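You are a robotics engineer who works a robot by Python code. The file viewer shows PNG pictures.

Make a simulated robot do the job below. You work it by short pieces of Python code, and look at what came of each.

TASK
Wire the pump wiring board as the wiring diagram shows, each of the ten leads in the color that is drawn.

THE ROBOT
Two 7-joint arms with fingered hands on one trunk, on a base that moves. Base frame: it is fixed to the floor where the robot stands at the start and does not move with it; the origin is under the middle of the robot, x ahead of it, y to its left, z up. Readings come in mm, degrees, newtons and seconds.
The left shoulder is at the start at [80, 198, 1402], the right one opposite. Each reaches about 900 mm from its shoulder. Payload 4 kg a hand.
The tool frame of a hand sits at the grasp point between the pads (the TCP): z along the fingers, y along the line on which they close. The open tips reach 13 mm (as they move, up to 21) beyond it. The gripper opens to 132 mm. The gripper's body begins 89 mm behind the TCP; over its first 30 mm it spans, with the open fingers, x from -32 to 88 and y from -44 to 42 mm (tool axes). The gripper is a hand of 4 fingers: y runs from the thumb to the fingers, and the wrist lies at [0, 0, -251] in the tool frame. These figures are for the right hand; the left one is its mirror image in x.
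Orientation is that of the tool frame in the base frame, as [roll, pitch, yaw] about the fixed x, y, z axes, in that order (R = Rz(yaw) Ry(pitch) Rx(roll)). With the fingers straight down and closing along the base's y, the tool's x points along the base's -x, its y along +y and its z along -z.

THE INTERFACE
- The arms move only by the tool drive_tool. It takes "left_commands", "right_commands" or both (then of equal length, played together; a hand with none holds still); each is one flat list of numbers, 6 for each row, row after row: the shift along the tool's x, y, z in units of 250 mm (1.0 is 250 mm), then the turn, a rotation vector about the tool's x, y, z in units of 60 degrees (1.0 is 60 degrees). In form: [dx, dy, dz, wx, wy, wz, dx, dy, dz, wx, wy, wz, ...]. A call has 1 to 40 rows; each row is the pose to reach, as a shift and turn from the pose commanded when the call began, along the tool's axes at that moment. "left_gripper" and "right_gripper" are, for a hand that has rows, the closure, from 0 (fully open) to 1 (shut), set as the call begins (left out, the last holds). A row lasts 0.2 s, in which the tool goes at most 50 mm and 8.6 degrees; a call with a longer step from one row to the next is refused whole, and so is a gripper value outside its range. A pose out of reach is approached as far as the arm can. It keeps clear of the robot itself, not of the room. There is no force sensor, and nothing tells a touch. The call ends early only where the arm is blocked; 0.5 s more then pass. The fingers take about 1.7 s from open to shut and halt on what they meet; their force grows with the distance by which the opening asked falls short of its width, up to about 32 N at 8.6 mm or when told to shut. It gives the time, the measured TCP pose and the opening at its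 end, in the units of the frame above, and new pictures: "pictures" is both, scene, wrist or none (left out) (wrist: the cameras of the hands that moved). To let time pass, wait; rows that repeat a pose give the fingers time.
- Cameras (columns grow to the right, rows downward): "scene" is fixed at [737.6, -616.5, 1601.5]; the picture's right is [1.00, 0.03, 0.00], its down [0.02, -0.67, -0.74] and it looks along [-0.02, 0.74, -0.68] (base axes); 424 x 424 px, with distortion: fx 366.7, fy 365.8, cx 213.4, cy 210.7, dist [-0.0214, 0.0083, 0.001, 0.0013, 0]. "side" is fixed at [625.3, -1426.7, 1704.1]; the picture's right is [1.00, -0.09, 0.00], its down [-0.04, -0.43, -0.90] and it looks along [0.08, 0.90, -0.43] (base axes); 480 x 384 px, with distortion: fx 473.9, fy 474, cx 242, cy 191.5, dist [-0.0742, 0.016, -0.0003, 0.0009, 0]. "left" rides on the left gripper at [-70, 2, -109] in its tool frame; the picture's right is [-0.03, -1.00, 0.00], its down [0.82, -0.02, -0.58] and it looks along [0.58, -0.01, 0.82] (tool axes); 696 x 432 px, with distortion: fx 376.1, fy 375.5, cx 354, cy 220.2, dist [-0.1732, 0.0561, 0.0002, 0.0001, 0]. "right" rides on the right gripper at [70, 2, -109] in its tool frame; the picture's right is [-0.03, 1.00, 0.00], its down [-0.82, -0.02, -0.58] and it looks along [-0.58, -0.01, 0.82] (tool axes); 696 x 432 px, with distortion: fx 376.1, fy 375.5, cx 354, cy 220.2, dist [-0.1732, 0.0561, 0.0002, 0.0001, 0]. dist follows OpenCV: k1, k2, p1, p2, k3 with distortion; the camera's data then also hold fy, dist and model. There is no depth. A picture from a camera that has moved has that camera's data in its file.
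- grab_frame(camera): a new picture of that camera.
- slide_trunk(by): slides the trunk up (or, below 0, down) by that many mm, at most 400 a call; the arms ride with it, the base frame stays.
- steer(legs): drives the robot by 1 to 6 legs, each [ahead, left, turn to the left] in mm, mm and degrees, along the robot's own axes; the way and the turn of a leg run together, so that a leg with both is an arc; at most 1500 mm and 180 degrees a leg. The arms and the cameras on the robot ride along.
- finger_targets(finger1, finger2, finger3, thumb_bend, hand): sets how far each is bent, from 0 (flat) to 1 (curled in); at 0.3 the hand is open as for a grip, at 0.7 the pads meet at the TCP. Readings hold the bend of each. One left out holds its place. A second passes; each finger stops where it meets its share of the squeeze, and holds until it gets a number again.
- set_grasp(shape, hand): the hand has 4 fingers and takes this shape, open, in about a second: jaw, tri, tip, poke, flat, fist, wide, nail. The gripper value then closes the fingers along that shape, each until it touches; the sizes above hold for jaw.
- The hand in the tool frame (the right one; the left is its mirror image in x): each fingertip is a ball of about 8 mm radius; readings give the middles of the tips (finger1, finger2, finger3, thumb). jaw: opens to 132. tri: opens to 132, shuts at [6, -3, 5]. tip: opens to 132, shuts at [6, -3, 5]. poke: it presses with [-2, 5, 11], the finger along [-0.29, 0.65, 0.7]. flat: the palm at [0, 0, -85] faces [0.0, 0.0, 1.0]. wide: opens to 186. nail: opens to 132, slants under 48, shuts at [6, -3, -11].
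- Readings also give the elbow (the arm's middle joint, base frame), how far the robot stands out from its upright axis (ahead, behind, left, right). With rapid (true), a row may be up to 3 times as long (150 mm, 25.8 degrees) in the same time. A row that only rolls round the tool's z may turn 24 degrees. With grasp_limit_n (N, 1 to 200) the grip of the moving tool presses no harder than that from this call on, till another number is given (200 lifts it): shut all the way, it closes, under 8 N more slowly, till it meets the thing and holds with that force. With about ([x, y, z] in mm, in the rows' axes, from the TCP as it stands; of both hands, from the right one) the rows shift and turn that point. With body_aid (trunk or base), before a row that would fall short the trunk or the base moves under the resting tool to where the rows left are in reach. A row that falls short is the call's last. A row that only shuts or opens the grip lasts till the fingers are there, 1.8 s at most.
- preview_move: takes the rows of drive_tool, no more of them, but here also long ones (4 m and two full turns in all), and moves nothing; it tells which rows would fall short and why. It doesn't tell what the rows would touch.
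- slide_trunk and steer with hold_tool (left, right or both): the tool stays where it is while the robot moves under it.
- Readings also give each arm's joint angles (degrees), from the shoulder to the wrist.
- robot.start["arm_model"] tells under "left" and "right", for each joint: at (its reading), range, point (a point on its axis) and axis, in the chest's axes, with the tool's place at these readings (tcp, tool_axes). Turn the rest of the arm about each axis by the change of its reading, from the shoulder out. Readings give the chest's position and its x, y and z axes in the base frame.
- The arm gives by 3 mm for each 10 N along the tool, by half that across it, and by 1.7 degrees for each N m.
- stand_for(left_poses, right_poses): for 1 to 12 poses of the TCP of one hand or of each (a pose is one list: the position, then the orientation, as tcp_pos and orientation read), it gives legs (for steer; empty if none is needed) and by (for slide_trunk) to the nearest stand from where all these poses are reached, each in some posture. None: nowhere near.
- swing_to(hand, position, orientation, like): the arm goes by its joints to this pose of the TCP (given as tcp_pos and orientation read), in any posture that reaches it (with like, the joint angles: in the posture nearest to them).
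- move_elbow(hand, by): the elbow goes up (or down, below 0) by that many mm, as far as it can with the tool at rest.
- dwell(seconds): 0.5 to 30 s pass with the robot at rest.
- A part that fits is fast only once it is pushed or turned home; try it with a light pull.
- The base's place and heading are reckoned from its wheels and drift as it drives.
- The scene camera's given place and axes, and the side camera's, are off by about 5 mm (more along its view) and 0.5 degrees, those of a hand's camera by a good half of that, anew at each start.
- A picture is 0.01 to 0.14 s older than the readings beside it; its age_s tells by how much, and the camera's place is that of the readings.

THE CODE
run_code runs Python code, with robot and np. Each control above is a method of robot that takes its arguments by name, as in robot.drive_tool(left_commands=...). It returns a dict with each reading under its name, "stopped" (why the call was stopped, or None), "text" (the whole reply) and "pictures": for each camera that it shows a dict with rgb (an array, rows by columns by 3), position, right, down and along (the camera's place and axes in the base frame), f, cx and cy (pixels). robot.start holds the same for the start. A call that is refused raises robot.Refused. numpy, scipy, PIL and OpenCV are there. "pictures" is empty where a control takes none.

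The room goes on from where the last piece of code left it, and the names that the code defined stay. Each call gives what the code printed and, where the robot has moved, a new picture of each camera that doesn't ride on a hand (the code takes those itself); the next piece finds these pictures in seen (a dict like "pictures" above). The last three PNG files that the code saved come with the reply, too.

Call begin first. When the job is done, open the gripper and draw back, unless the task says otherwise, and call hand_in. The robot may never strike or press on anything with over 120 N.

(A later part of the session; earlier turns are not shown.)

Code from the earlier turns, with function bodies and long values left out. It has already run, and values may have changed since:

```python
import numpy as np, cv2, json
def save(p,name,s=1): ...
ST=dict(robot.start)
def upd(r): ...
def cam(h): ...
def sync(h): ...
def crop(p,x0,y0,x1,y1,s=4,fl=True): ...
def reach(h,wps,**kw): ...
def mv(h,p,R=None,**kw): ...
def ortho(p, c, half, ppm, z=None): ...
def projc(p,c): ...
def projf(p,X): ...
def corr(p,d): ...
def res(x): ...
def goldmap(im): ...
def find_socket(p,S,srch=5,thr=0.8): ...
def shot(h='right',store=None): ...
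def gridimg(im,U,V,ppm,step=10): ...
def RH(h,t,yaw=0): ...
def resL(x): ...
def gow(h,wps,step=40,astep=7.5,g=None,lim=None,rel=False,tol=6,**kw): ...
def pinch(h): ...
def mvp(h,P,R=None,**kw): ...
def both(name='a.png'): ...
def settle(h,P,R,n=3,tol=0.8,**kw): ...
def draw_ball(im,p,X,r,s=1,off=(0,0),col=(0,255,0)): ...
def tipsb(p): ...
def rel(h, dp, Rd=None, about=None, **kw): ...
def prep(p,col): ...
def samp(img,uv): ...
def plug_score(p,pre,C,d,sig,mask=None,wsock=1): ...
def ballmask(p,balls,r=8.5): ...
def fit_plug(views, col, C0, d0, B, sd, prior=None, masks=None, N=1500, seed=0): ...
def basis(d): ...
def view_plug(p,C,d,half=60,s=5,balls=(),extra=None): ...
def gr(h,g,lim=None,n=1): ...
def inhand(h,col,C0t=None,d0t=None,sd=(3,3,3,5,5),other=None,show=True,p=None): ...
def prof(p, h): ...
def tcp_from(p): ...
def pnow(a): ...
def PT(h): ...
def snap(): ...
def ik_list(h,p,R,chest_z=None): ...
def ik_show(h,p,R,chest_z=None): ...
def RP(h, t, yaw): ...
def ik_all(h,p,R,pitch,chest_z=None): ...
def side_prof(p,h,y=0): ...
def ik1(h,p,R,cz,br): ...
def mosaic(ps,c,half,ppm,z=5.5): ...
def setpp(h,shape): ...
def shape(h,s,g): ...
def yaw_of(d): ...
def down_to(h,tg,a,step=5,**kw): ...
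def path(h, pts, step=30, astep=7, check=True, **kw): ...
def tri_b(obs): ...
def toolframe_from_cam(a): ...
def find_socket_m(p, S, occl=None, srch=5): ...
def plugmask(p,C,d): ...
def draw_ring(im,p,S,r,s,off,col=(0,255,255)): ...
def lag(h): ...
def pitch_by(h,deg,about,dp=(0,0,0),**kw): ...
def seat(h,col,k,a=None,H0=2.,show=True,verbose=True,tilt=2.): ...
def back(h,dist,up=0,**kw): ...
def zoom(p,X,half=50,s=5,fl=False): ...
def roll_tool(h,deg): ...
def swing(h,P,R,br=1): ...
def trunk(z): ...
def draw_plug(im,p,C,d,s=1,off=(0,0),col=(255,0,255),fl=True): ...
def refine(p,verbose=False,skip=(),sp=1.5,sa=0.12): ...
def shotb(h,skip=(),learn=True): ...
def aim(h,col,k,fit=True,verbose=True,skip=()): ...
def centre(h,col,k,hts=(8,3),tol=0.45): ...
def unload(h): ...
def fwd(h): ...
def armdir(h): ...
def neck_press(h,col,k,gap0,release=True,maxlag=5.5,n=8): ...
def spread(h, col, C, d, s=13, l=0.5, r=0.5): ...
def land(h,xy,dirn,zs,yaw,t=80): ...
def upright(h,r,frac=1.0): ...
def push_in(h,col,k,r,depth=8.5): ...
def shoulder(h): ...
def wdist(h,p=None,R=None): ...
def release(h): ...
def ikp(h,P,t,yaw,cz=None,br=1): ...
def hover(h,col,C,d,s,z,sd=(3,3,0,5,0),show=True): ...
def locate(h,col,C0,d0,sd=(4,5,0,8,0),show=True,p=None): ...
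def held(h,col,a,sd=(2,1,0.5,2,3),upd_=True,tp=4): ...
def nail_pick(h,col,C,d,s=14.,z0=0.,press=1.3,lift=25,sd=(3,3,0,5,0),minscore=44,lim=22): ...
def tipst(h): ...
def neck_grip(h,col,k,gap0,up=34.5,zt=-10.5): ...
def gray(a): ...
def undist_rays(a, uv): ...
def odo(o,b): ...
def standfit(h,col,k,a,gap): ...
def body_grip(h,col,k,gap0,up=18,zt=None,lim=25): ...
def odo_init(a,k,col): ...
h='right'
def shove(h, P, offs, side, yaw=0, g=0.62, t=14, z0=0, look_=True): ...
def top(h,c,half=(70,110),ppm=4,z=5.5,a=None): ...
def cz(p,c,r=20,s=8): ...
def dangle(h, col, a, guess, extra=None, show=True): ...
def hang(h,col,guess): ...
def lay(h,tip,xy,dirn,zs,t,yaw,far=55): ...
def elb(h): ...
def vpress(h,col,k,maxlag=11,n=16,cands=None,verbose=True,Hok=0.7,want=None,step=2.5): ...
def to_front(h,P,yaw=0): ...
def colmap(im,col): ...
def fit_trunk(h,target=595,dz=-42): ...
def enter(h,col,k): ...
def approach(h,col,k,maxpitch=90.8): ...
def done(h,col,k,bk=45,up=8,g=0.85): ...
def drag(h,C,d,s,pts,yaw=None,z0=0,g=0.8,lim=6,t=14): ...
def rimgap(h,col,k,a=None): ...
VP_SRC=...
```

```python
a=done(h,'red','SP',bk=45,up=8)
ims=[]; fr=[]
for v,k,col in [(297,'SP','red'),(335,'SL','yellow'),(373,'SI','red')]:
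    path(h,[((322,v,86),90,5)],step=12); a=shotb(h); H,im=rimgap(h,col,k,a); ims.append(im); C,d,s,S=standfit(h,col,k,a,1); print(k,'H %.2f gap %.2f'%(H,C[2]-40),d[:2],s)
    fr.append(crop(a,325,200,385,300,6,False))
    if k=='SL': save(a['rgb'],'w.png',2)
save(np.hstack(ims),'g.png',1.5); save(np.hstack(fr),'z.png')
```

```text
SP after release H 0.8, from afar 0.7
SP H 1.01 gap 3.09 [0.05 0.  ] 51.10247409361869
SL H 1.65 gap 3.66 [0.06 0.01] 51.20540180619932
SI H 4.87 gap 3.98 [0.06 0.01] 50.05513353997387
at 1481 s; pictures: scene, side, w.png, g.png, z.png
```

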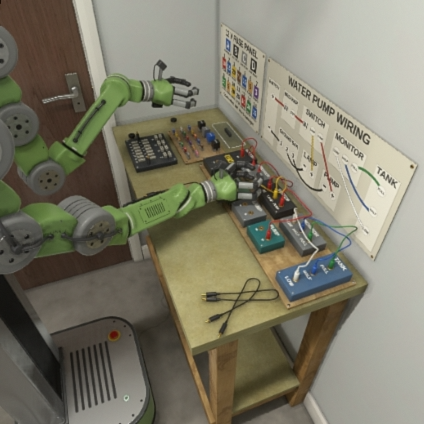

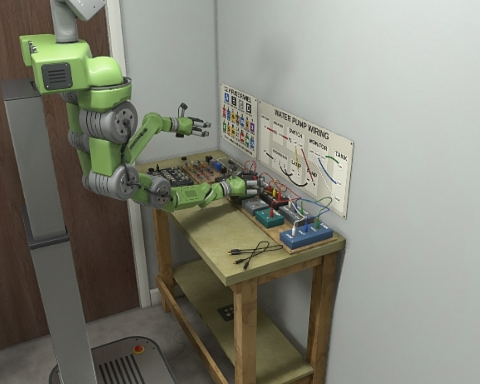

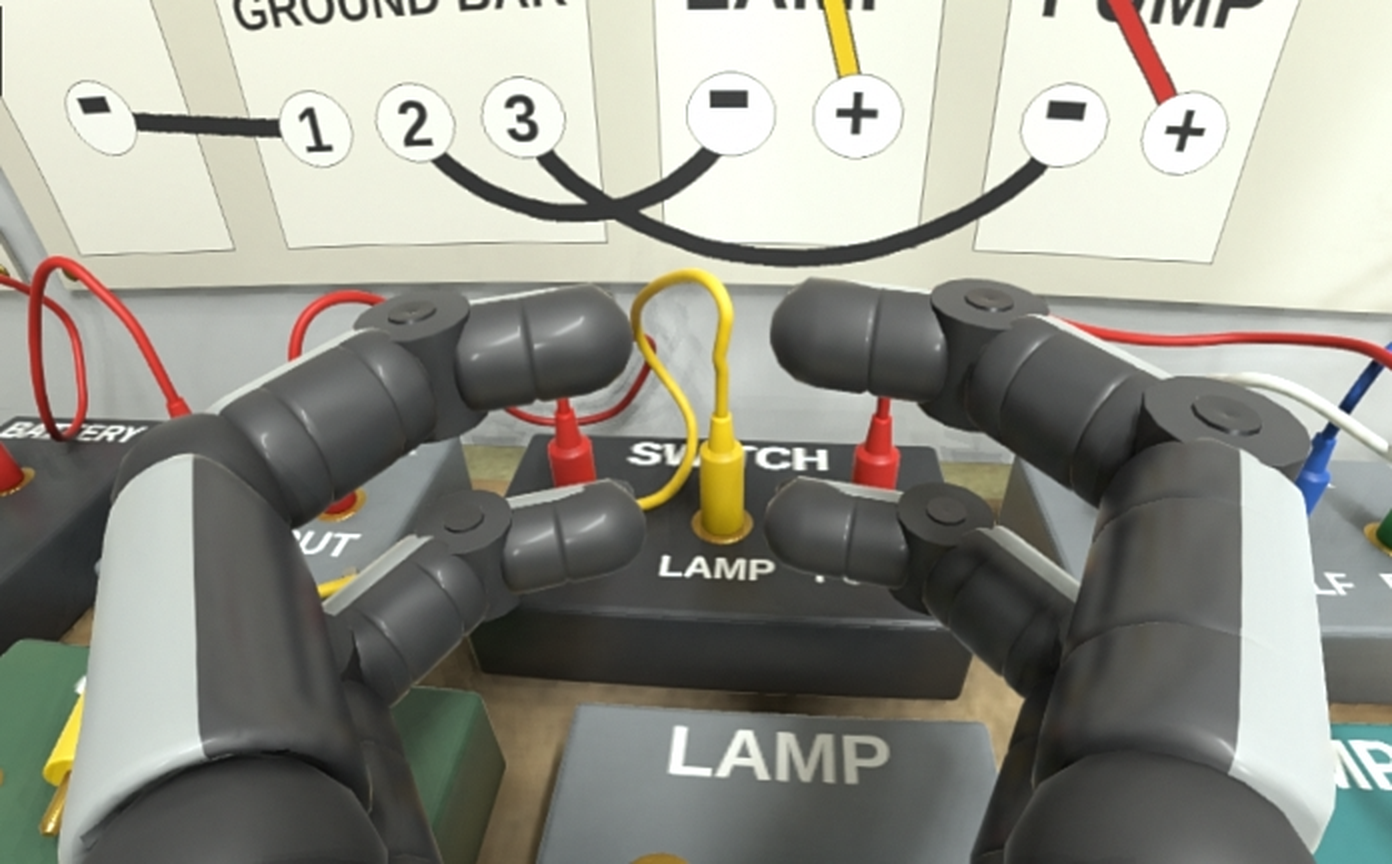

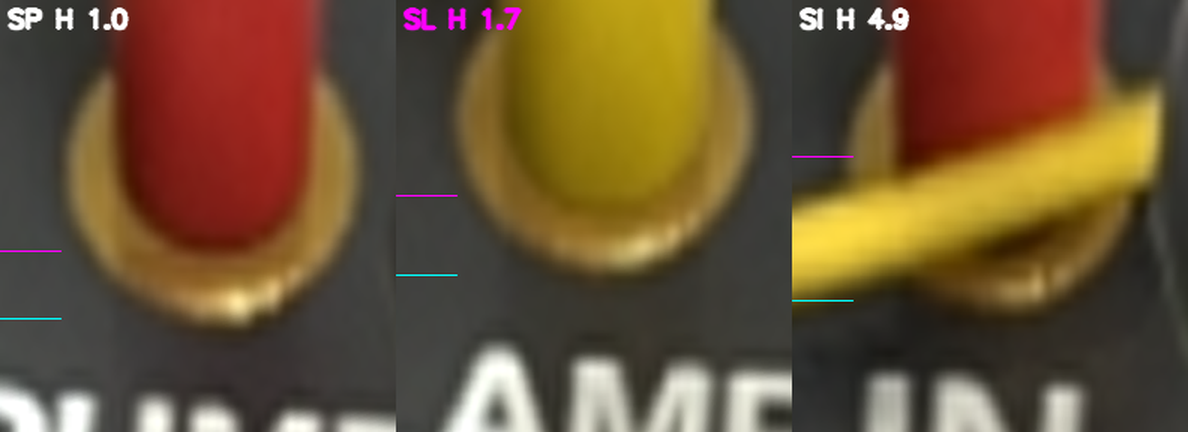

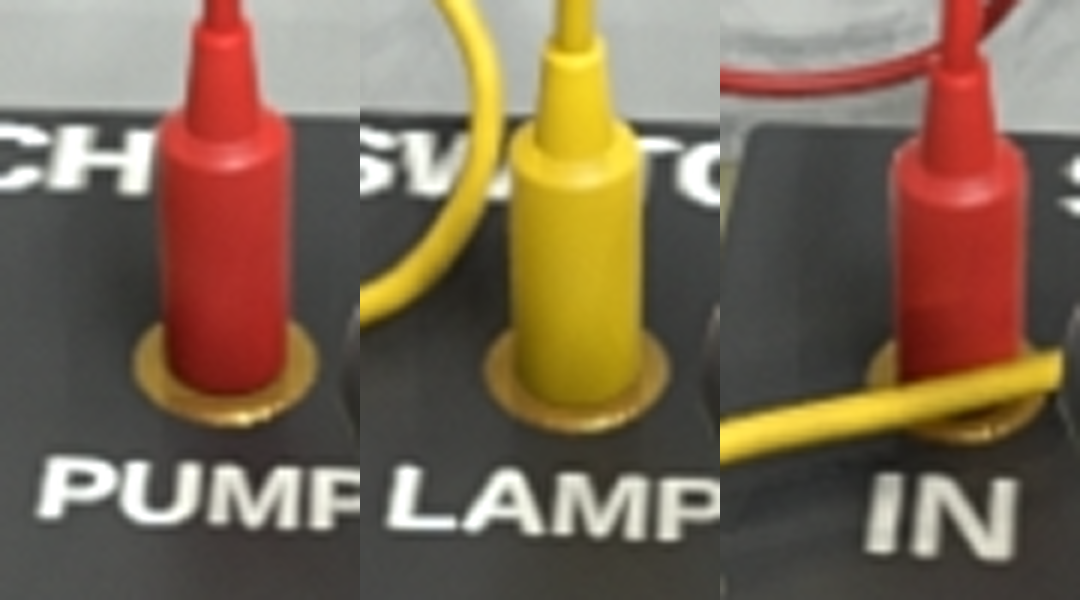

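```python
path(h,[((322,335,90),90,8),((325,284,88),90,16)],step=12); gr(h,0.85,lim=200)
g=body_grip(h,'red','SP',1.2,up=18)
def rock(h,col,k,seq):
    a0=shotb(h,skip=(k,),learn=False); o=odo_init(a0,k,col); e=armdir(h); B_=np.array([e,np.cross([0,0,1],e),[0,0,1]]); cur=np.zeros(3); H,im=rimgap(h,col,k,a0); ims=[im]; print('H0 %.1f'%H)
    for t in seq:
        t=np.array(t,float); rel(h,B_.T@(t-cur),step=1.2,tol=18); cur=t; b=shotb(h,skip=(k,),learn=False); x=B_@odo(o,b)[:3]; H,im=rimgap(h,col,k,b); ims.append(im); print(t,'moved',np.round(x,2),'H %.1f'%H)
    rel(h,B_.T@(x-cur),step=2,tol=18); save(np.hstack(ims[:1]+ims[-4:]),'press.png',0.8); return H
H=rock(h,'red','SP',[(-1,0,-5),(-1.5,0,-9),(-4.5,0,-9),(-1.5,0,-9),(-1.5,2.5,-9),(-1.5,-2.5,-9),(1.5,0,-9),(-5,0,-9),(-1.5,0,-10)])
```

```text
gap 2.8 sc 52 d [0.03 0.01] corr [ 0.88 -2.3   5.08]
gap 2.5 sc 52 d [0.01 0.01] corr [ 0.18  1.07 -1.35]
H0 1.2
[-1.  0. -5.] moved [-0.3   0.28 -0.1 ] H 1.0
[-1.5  0.  -9. ] moved [-0.23  0.3  -0.22] H 1.0
[-4.5  0.  -9. ] moved [-1.82  0.56 -1.34] H 0.6
[-1.5  0.  -9. ] moved [-1.48  0.53 -1.34] H 0.5
[-1.5  2.5 -9. ] moved [-1.32  0.87 -1.25] H 0.7
[-1.5 -2.5 -9. ] moved [-1.12  0.45 -1.36] H 0.6
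[ 1.5  0.  -9. ] moved [-0.41  0.38 -1.35] H 0.8
[-5.  0. -9.] moved [-1.1   0.55 -1.44] H 0.7
[ -1.5   0.  -10. ] moved [-0.91  0.53 -1.47] H 0.6
at 1500 s; pictures: scene, side, press.png
```

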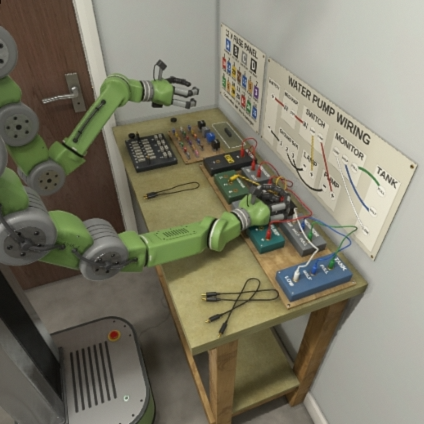

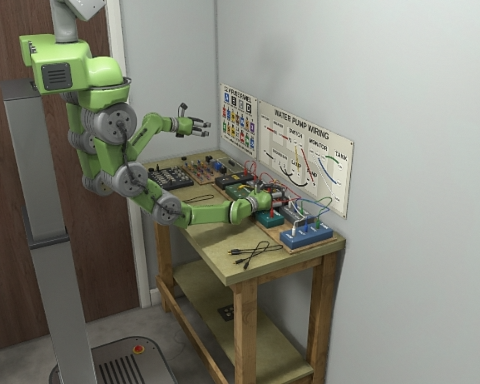

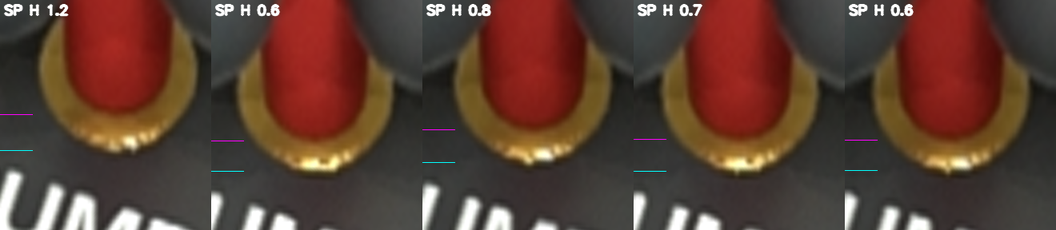

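```python
a=done(h,'red','SP',bk=45,up=10)
ok=path(h,[((300,295,150),88,8),((262,350,175),60,-8),((280,440,140),8,0)],step=20); print(ok,ST['right_joint angles'],wdist(h))
gr(h,0.5); upd(robot.dwell(seconds=0.5)); a=shotb(h); top(h,(300,430),(80,110),4,45.3,a); save(a['rgb'],'w.png',1.2)
```

```text
SP after release H 0.4, from afar 0.6
True [-30.8, 56.2, 25.5, 9.0, 144.5, 100.8, -90.7] 628.5076324699901
at 1509 s; pictures: scene, side, g.png, top.png, w.png
```

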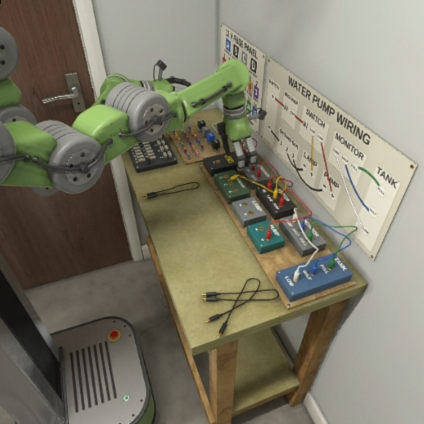

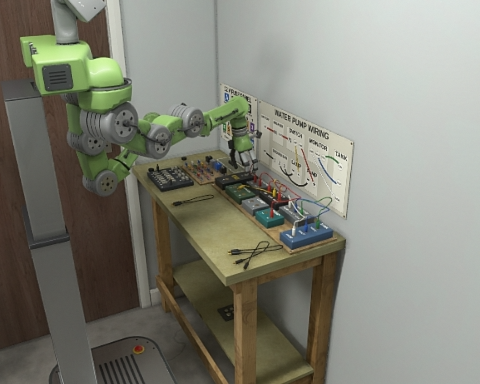

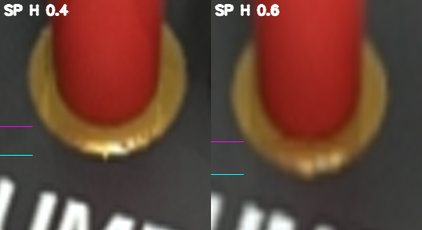

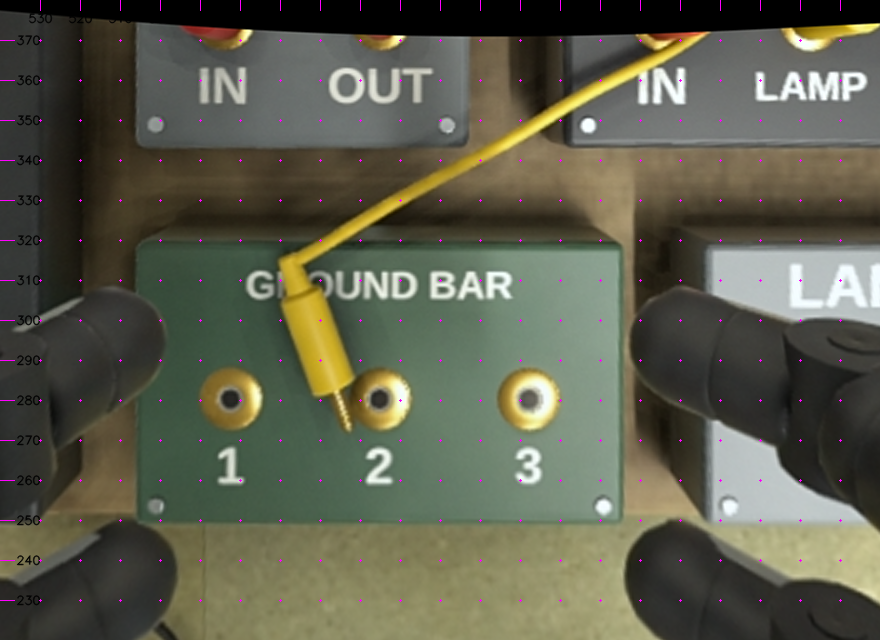

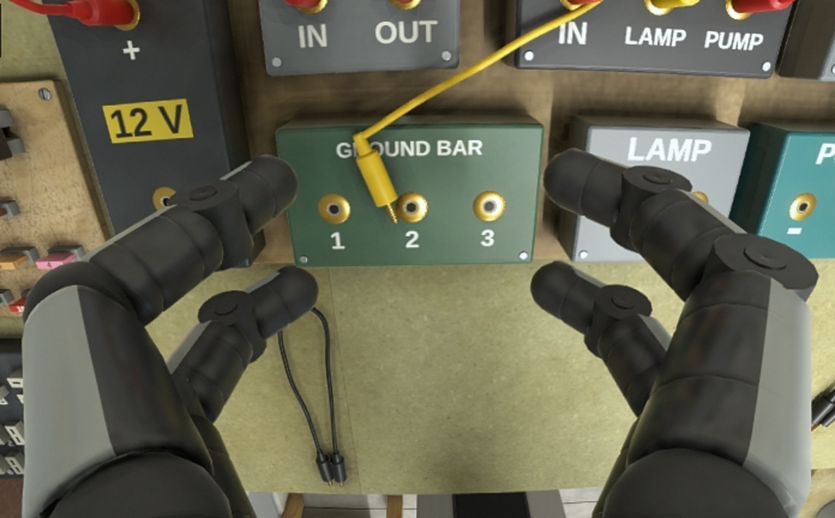

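```python
upd(robot.slide_trunk(by=float(1285-ST['chest position'][2]),hold_tool=h)); sync('left'); sync('right'); print(wdist(h),pinch('left'),elb('left'),elb('right'))
a=drag(h,(283,457),(-0.95,-0.33),12,[(288,445,-5),(278,425,-30),(270,412,-48)],z0=39.8,g=0.84)
C,d,_=locate(h,'yellow',(262,421,45.3),(-0.67,0.74,0),sd=(6,6,0,15,0),p=a); top(h,(300,410),(70,110),4,45.3,a);
```

```text
620.0076374770246 [227.13 679.99 168.36] [-248.29  531.68  103.5 ] [ -2.04 285.17 385.3 ]
plug [260.07 418.03  45.3 ] yaw -30 score 60.5
at 1526 s; pictures: scene, side, drag.png, loc.png, top.png
```

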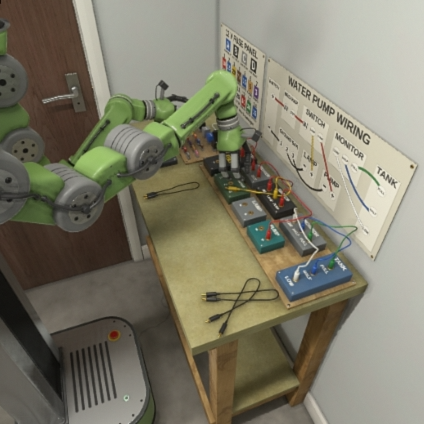

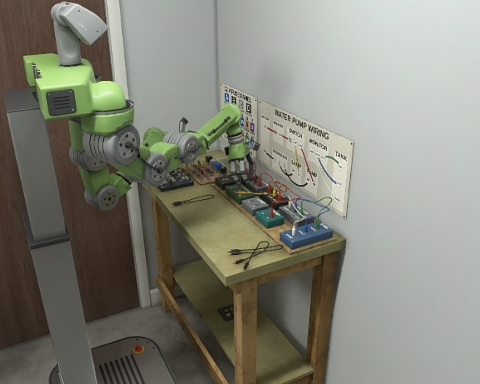

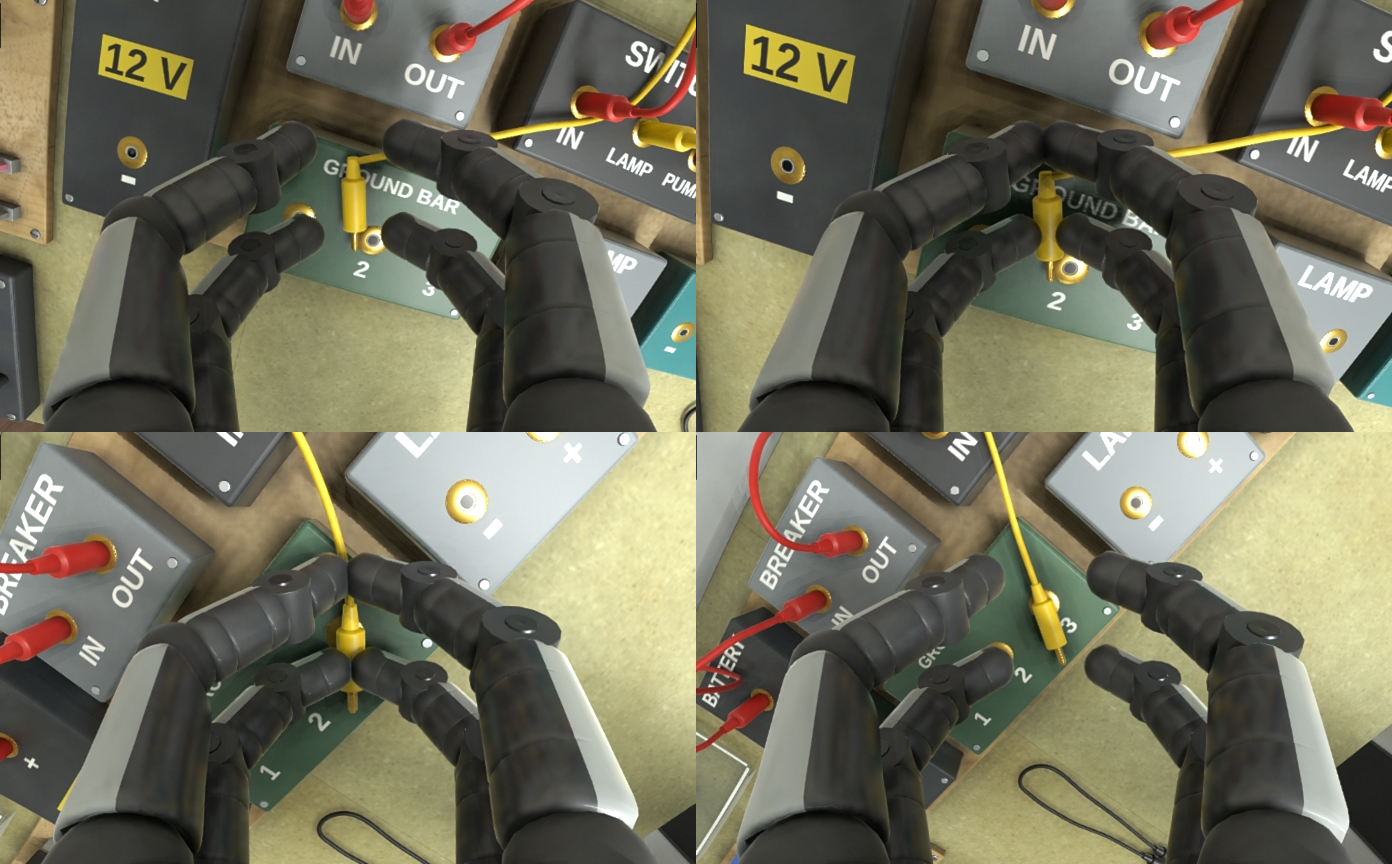

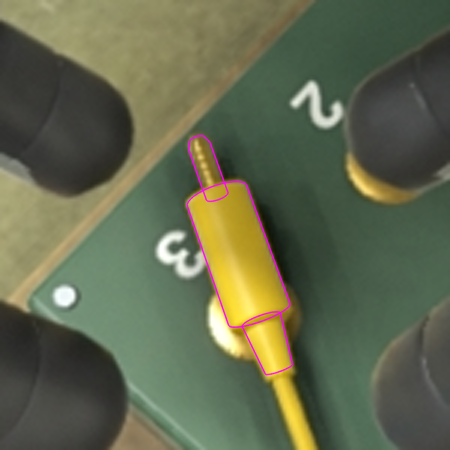

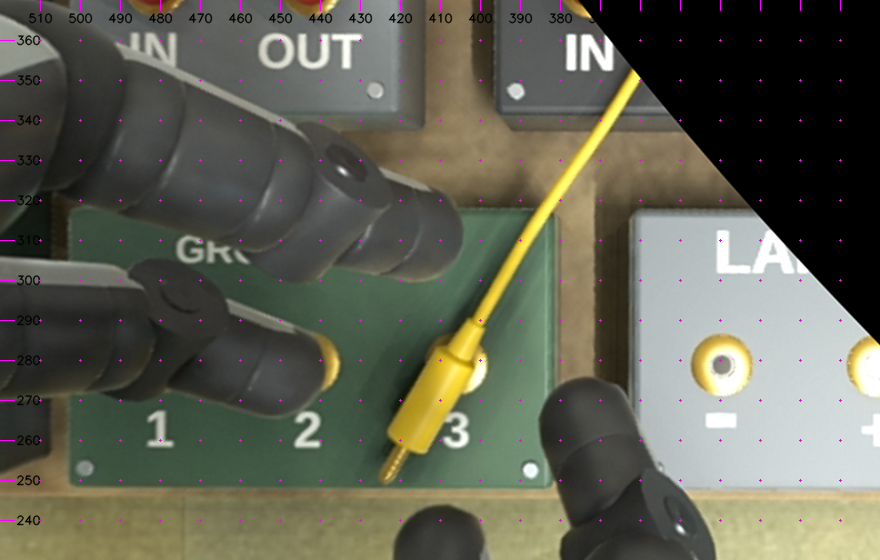

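```python
shape(h,'nail',0.86); upd(robot.dwell(seconds=0.5))
nail_pick(h,'yellow',C,d,s=16,z0=39.8,press=0.8); print(wdist(h))
ok=path(h,[((268,385,110),15,-25),((262,345,130),45,-20)],step=15)
upd(robot.slide_trunk(by=100.,hold_tool=h)); sync('left'); sync('right')
ok=ok and path(h,[((255,310,130),86,-8),((262,300,102),90,-2)],step=12); fit_trunk(h,dz=-42)
r=aim(h,'yellow','L+'); save(r['a']['rgb'],'w.png',1.3)
```

```text
plug [259.59 418.45  45.3 ] yaw -31 score 53.3
down [273.89 408.84  49.2 ] target [273.37 410.32  48.8 ]
[0.75, 0.74, 0.73, 0.62] [[18.1, 5.8, -10.3], [-18.4, 10.5, -12.4], [-17.8, -10.8, -11.2], [19.2, -7.0, -9.4]] 0.0
held [-35.51   0.52  -7.5 ] [ 1.08 -8.33] score 47
629.5148771332263
chest 1415.6 wd 560 [-32.0, -5.4, 18.3, 60.4, 55.0, 43.2, 18.0] [-224.41  159.78  242.4 ]
Ct [-34.96   0.3   -6.97] tilt [-6.88  0.25] sc 53 | n 2 [ 0.57 -1.2  -0.  ] off [-0.07  0.07] err 0.014 | tip-sock [-13.77  -1.09  33.45]
at 1545 s; pictures: scene, side, loc.png, w.png
```

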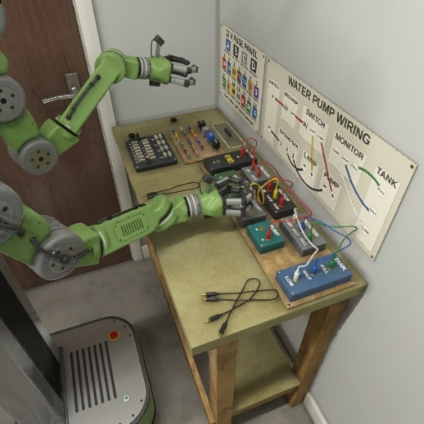

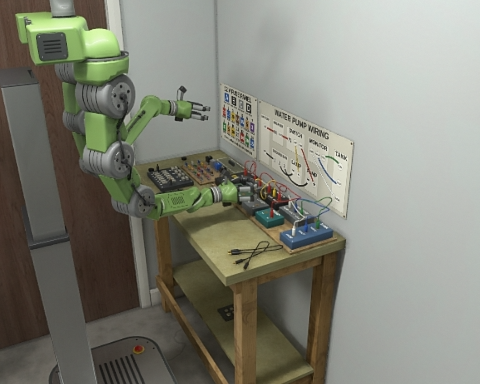

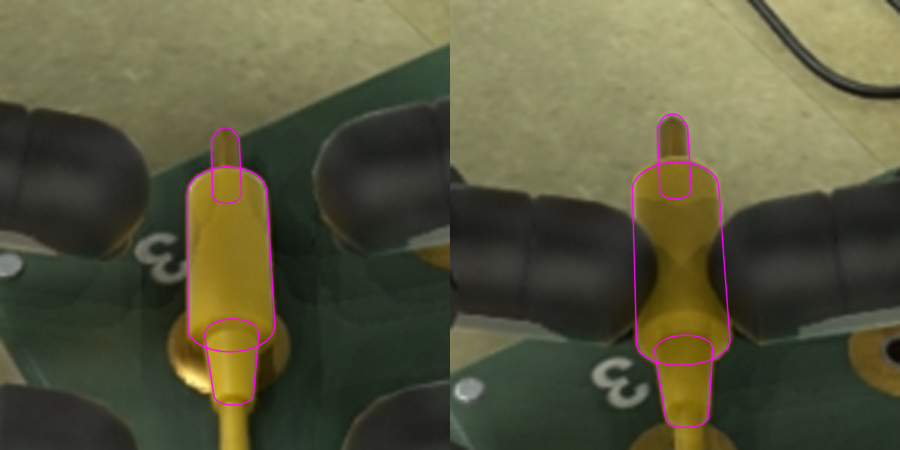

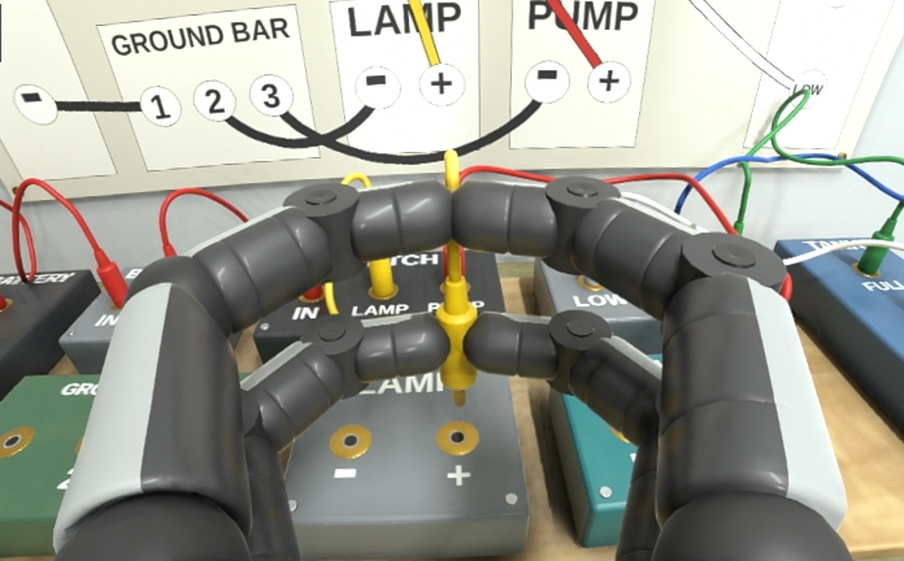

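```python
r=approach(h,'yellow','L+',maxpitch=91.3); H=enter(h,'yellow','L+')
if H<11: H=vpress(h,'yellow','L+',Hok=1.0,g0=8.5)
```

```text
Ct [-34.89   0.31  -6.98] tilt [-5.96 -0.14] sc 51 | n 3 [-0.17  0.67  0.31] off [-0.04 -0.31] err 0.006 | tip-sock [ 0.85  0.6  16.92]
Ct [-34.89   0.31  -6.98] tilt [-5.98 -0.25] sc 0 | n 3 [0.65 1.16 1.45] off [-0.07 -0.16] err 0.007 | tip-sock [-0.43  0.37  7.13]
elbow [-198.92  170.69  245.6 ] wd 590 pitch 91.0
Ct [-34.89   0.31  -6.98] tilt [-5.92 -0.2 ] sc 0 | n 2 [ 1.18  0.07 -0.27] off [-0.05  0.02] err 0.006 | tip-sock [0.2  0.02 4.71]
lag [2.46 2.28 3.62] tip-sock [-1.05  0.1  -1.89] [-1.24  0.29 -4.61] H 6.9
after entry [-1.24  0.29 -4.61]
stand gap 8.4 lean [0.39 0.28] sc 48 H0 7.1
down/load: 1.1/1.4(-0.3,-0.3)H5.9 2.4/2.6(-0.5,-0.1)H4.9 3.4/4.1(-0.6,0.3)H4.3 7.5/2.5(-0.5,0.1)H0.7 7.6/4.9(-0.4,-0.1)H0.8 7.9/7.1(-0.6,0.1)H0.8 (41, 11)
at 1557 s; pictures: scene, side, push.png, w.png, press.png
```

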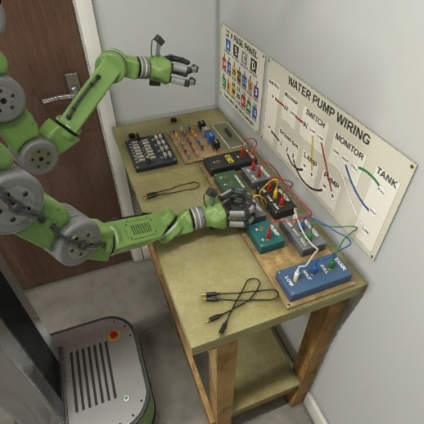

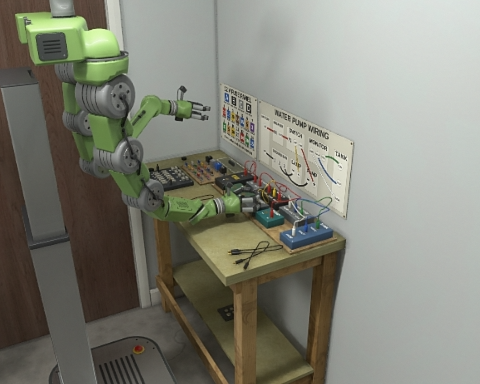

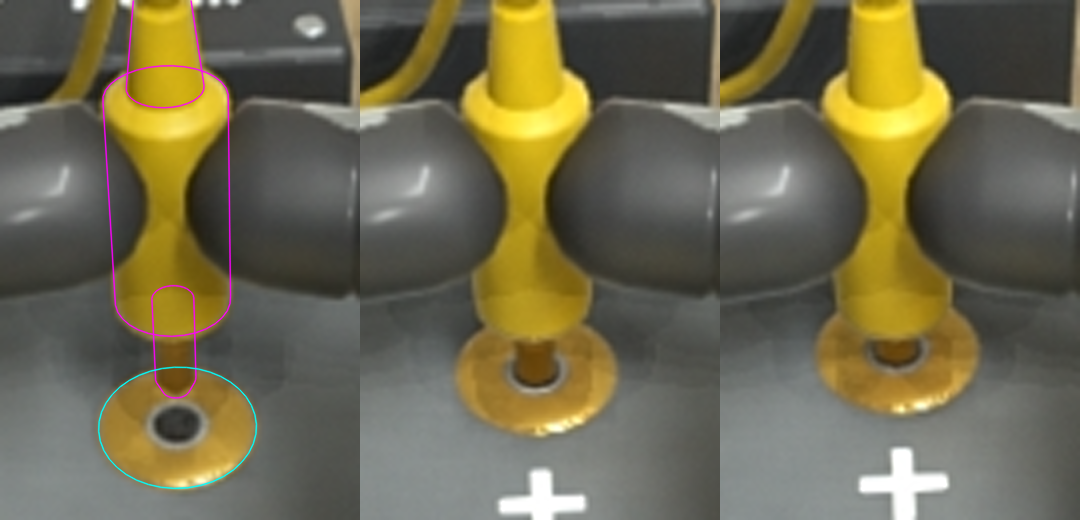

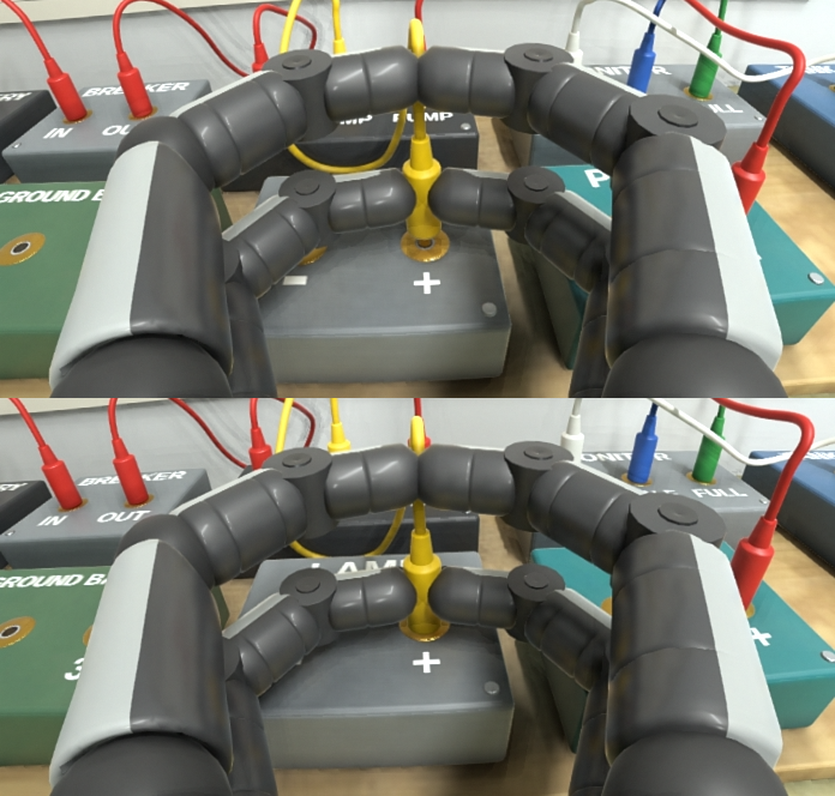

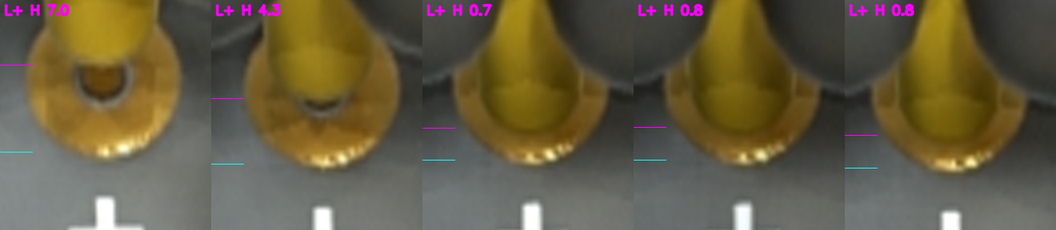

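```python
RK=[(-1,0,-6),(-1.5,0,-8.5),(-4.5,0,-8.5),(1,0,-8.5),(-1.5,0,-8.5)]
H=rock(h,'yellow','L+',RK)
a=done(h,'yellow','L+',bk=40,up=12,g=0.8)
to_front(h,(130,85,120)); gr(h,0.1); upd(robot.dwell(seconds=0.8)); a=shot(h)
path(h,[((185,85,150),8,0)]); b=shot(h)
im1,U,V=ortho(a,[130,70,3],(110,110),5); im2,_,_=ortho(b,[130,70,3],(110,110),5); m=(U>170); im1[m]=im2[m]; save(gridimg(im1,U,V,5,10),'top.png')
```

```text
H0 0.7
[-1.  0. -6.] moved [ 0.03  0.17 -0.07] H 0.7
[-1.5  0.  -8.5] moved [-0.01  0.13 -0.22] H 0.5
[-4.5  0.  -8.5] moved [-0.48  0.2  -0.26] H 0.6
[ 1.   0.  -8.5] moved [ 0.26  0.12 -0.59] H 0.6
[-1.5  0.  -8.5] moved [ 0.36  0.32 -0.71] H 0.8
L+ after release H 0.1, from afar 0.6
True [6.4, -29.3, 84.1, 47.8, 142.6, 115.7, -135.3] 1393.7
at 1576 s; pictures: scene, side, press.png, g.png, top.png
```

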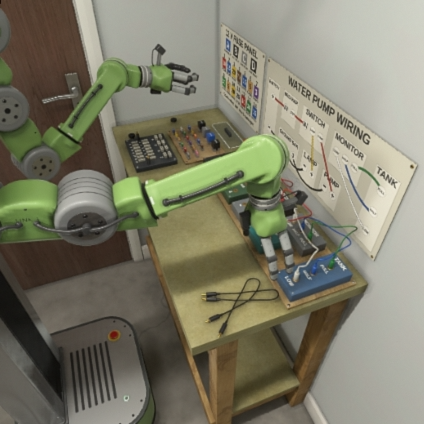

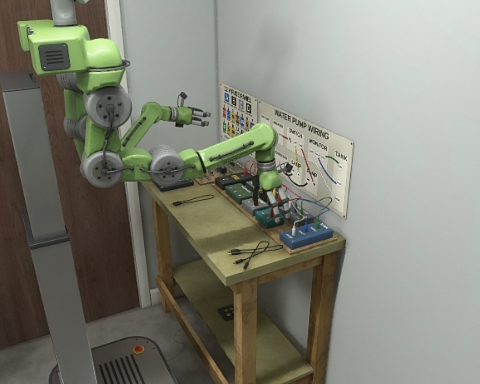

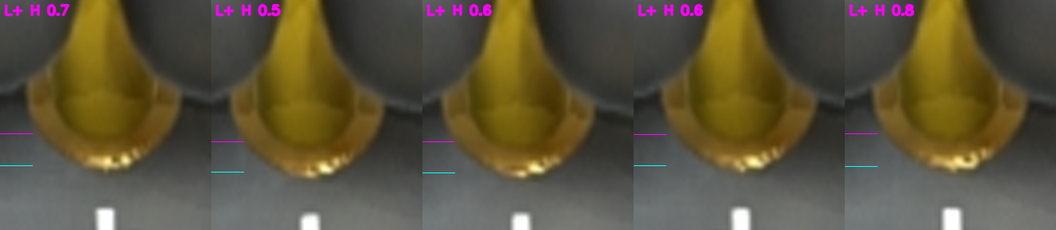

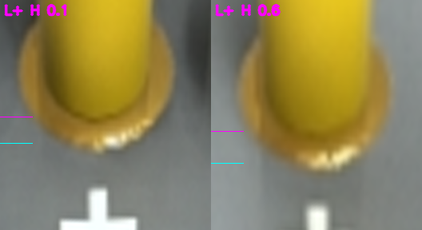

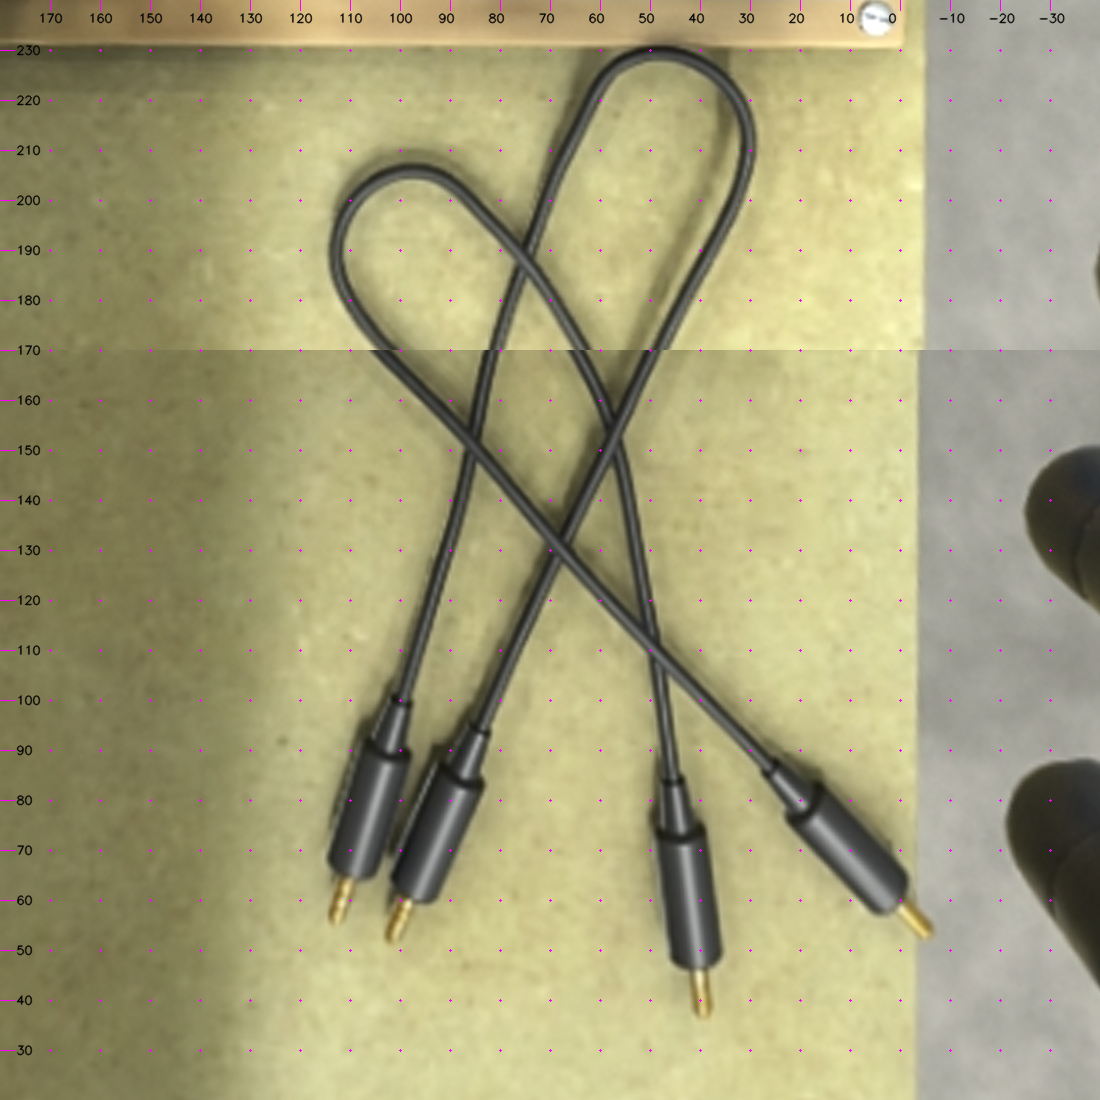

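```python
path(h,[((120,120,110),14,-10)])
a=shove(h,(103,89.5),[(-6,10),(-10,25),(-8,55)],'R',yaw=-10,g=0.62,t=18); 
gr(h,0.2); path(h,[((115,100,115),8,0)]); top(h,(105,100),(85,120),5);
```

```text
at 1590 s; pictures: scene, side, shove.png, top.png
```

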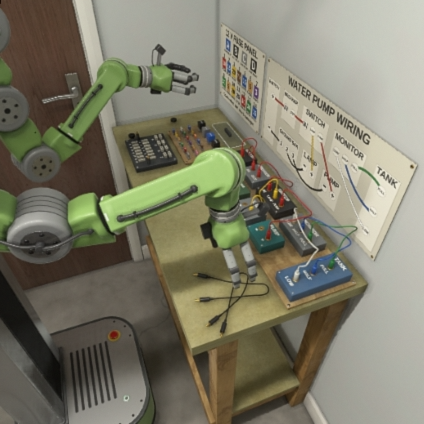

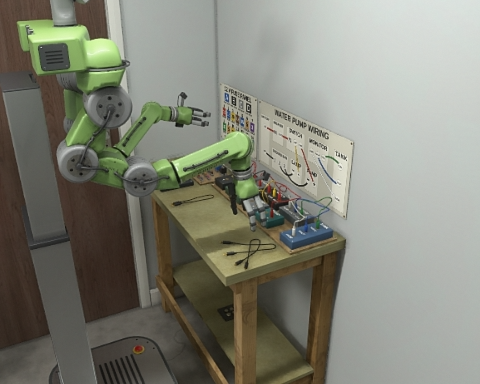

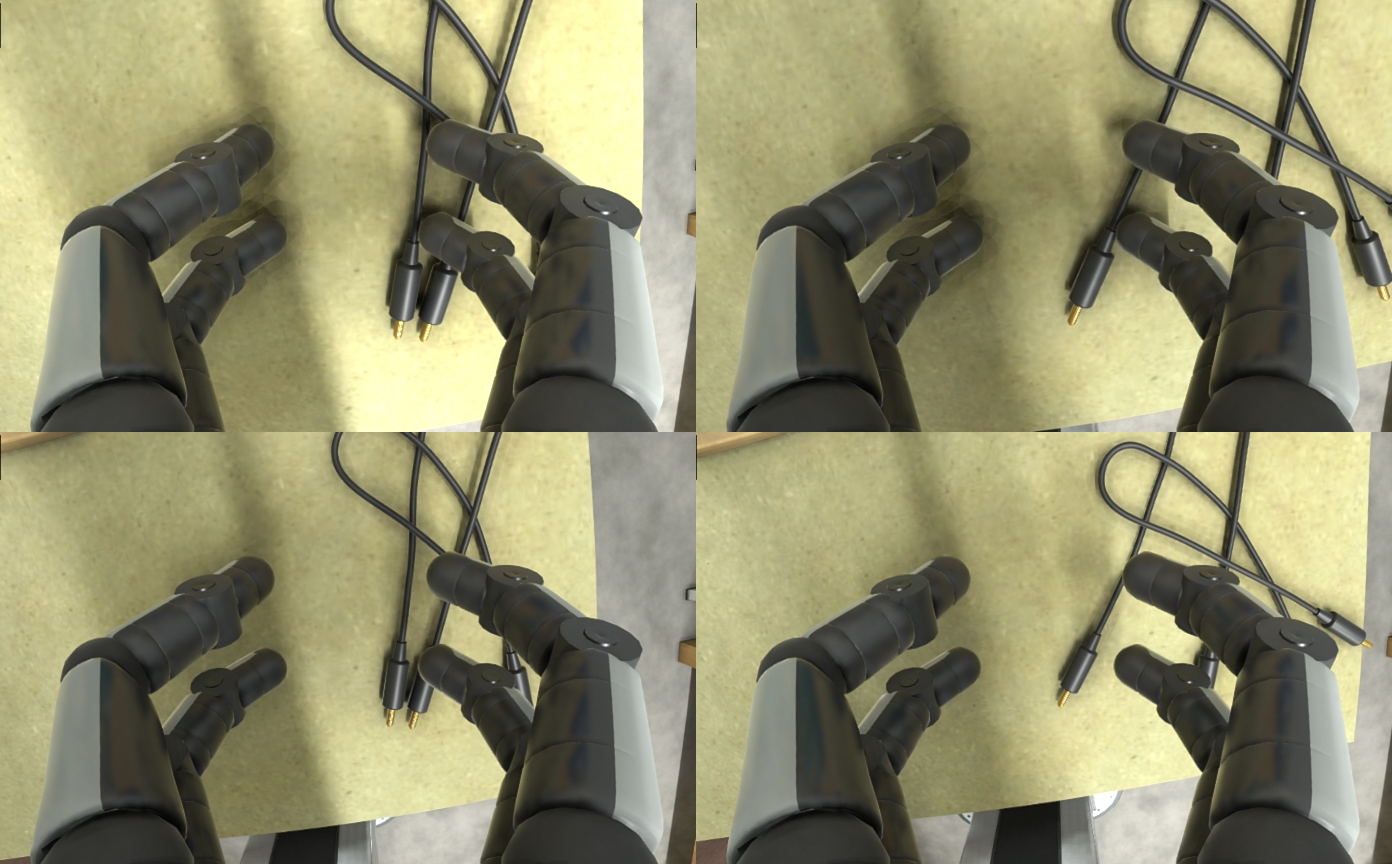

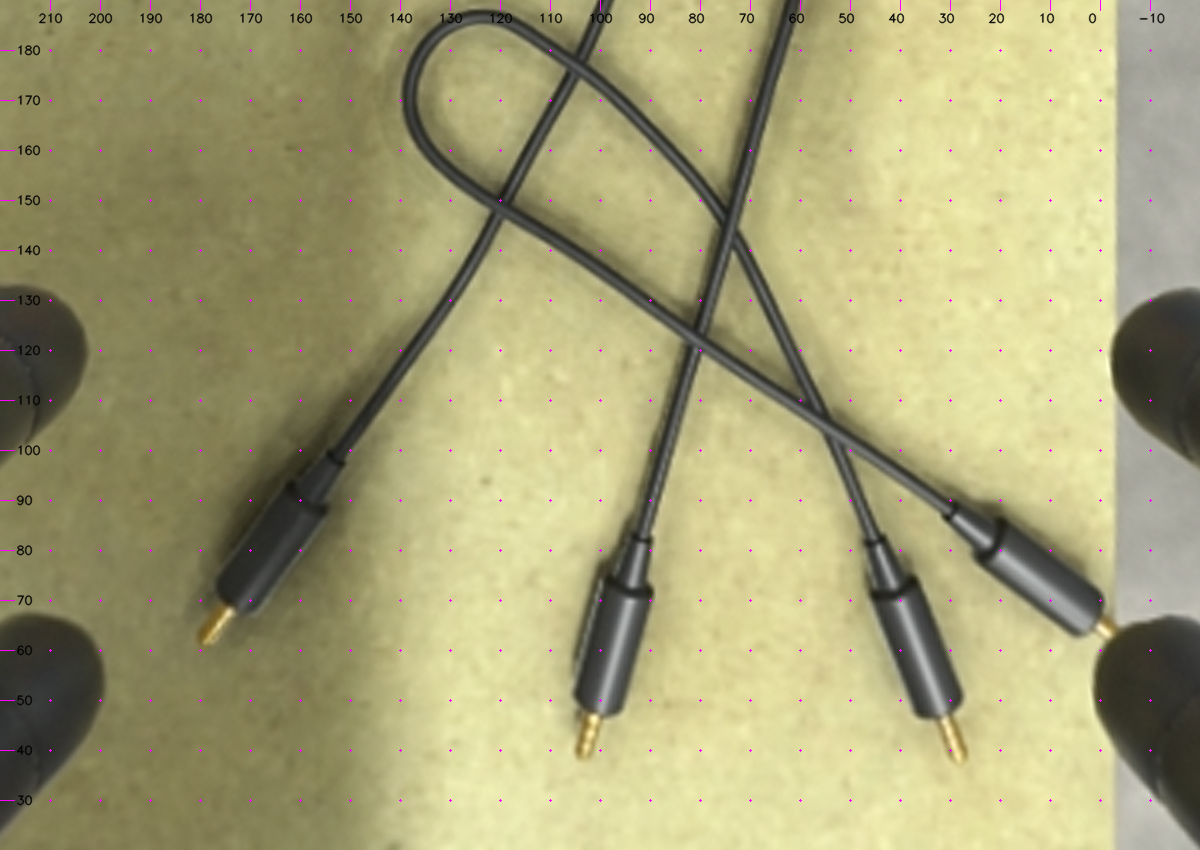

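```python
shape(h,'nail',0.85); upd(robot.dwell(seconds=0.5))
nail_pick(h,'black',(70,173,5.5),(-0.8,0.6,0),s=16.5,minscore=40)
ok=path(h,[((90,220,40),5,-55),((105,290,45),8,-72)],step=8); a=shot(h); s1=cam('scene')
ok=ok and path(h,[((115,380,50),15,-78)],step=8); b=shot(h); s2=cam('scene'); print(ok)
save(np.hstack([cz(s1,(215,285),70,4),cz(s2,(215,285),70,4)]),'z.png'); save(np.hstack([a['rgb'],b['rgb']]),'w.png')
```

```text
plug [ 72.24 172.68   5.5 ] yaw -36 score 40.4
down [ 85.4  163.74   7.66] target [ 85.67 163.09   8.5 ]
[0.75, 0.74, 0.74, 0.84] [[17.1, 6.2, -9.8], [-18.1, 10.4, -12.3], [-17.9, -10.2, -12.6], [19.2, -7.6, -10.5]] 0.0
held [-35.58   0.66  -6.84] [ 0.88 -6.24] score 43
True
at 1609 s; pictures: scene, side, loc.png, z.png, w.png
```

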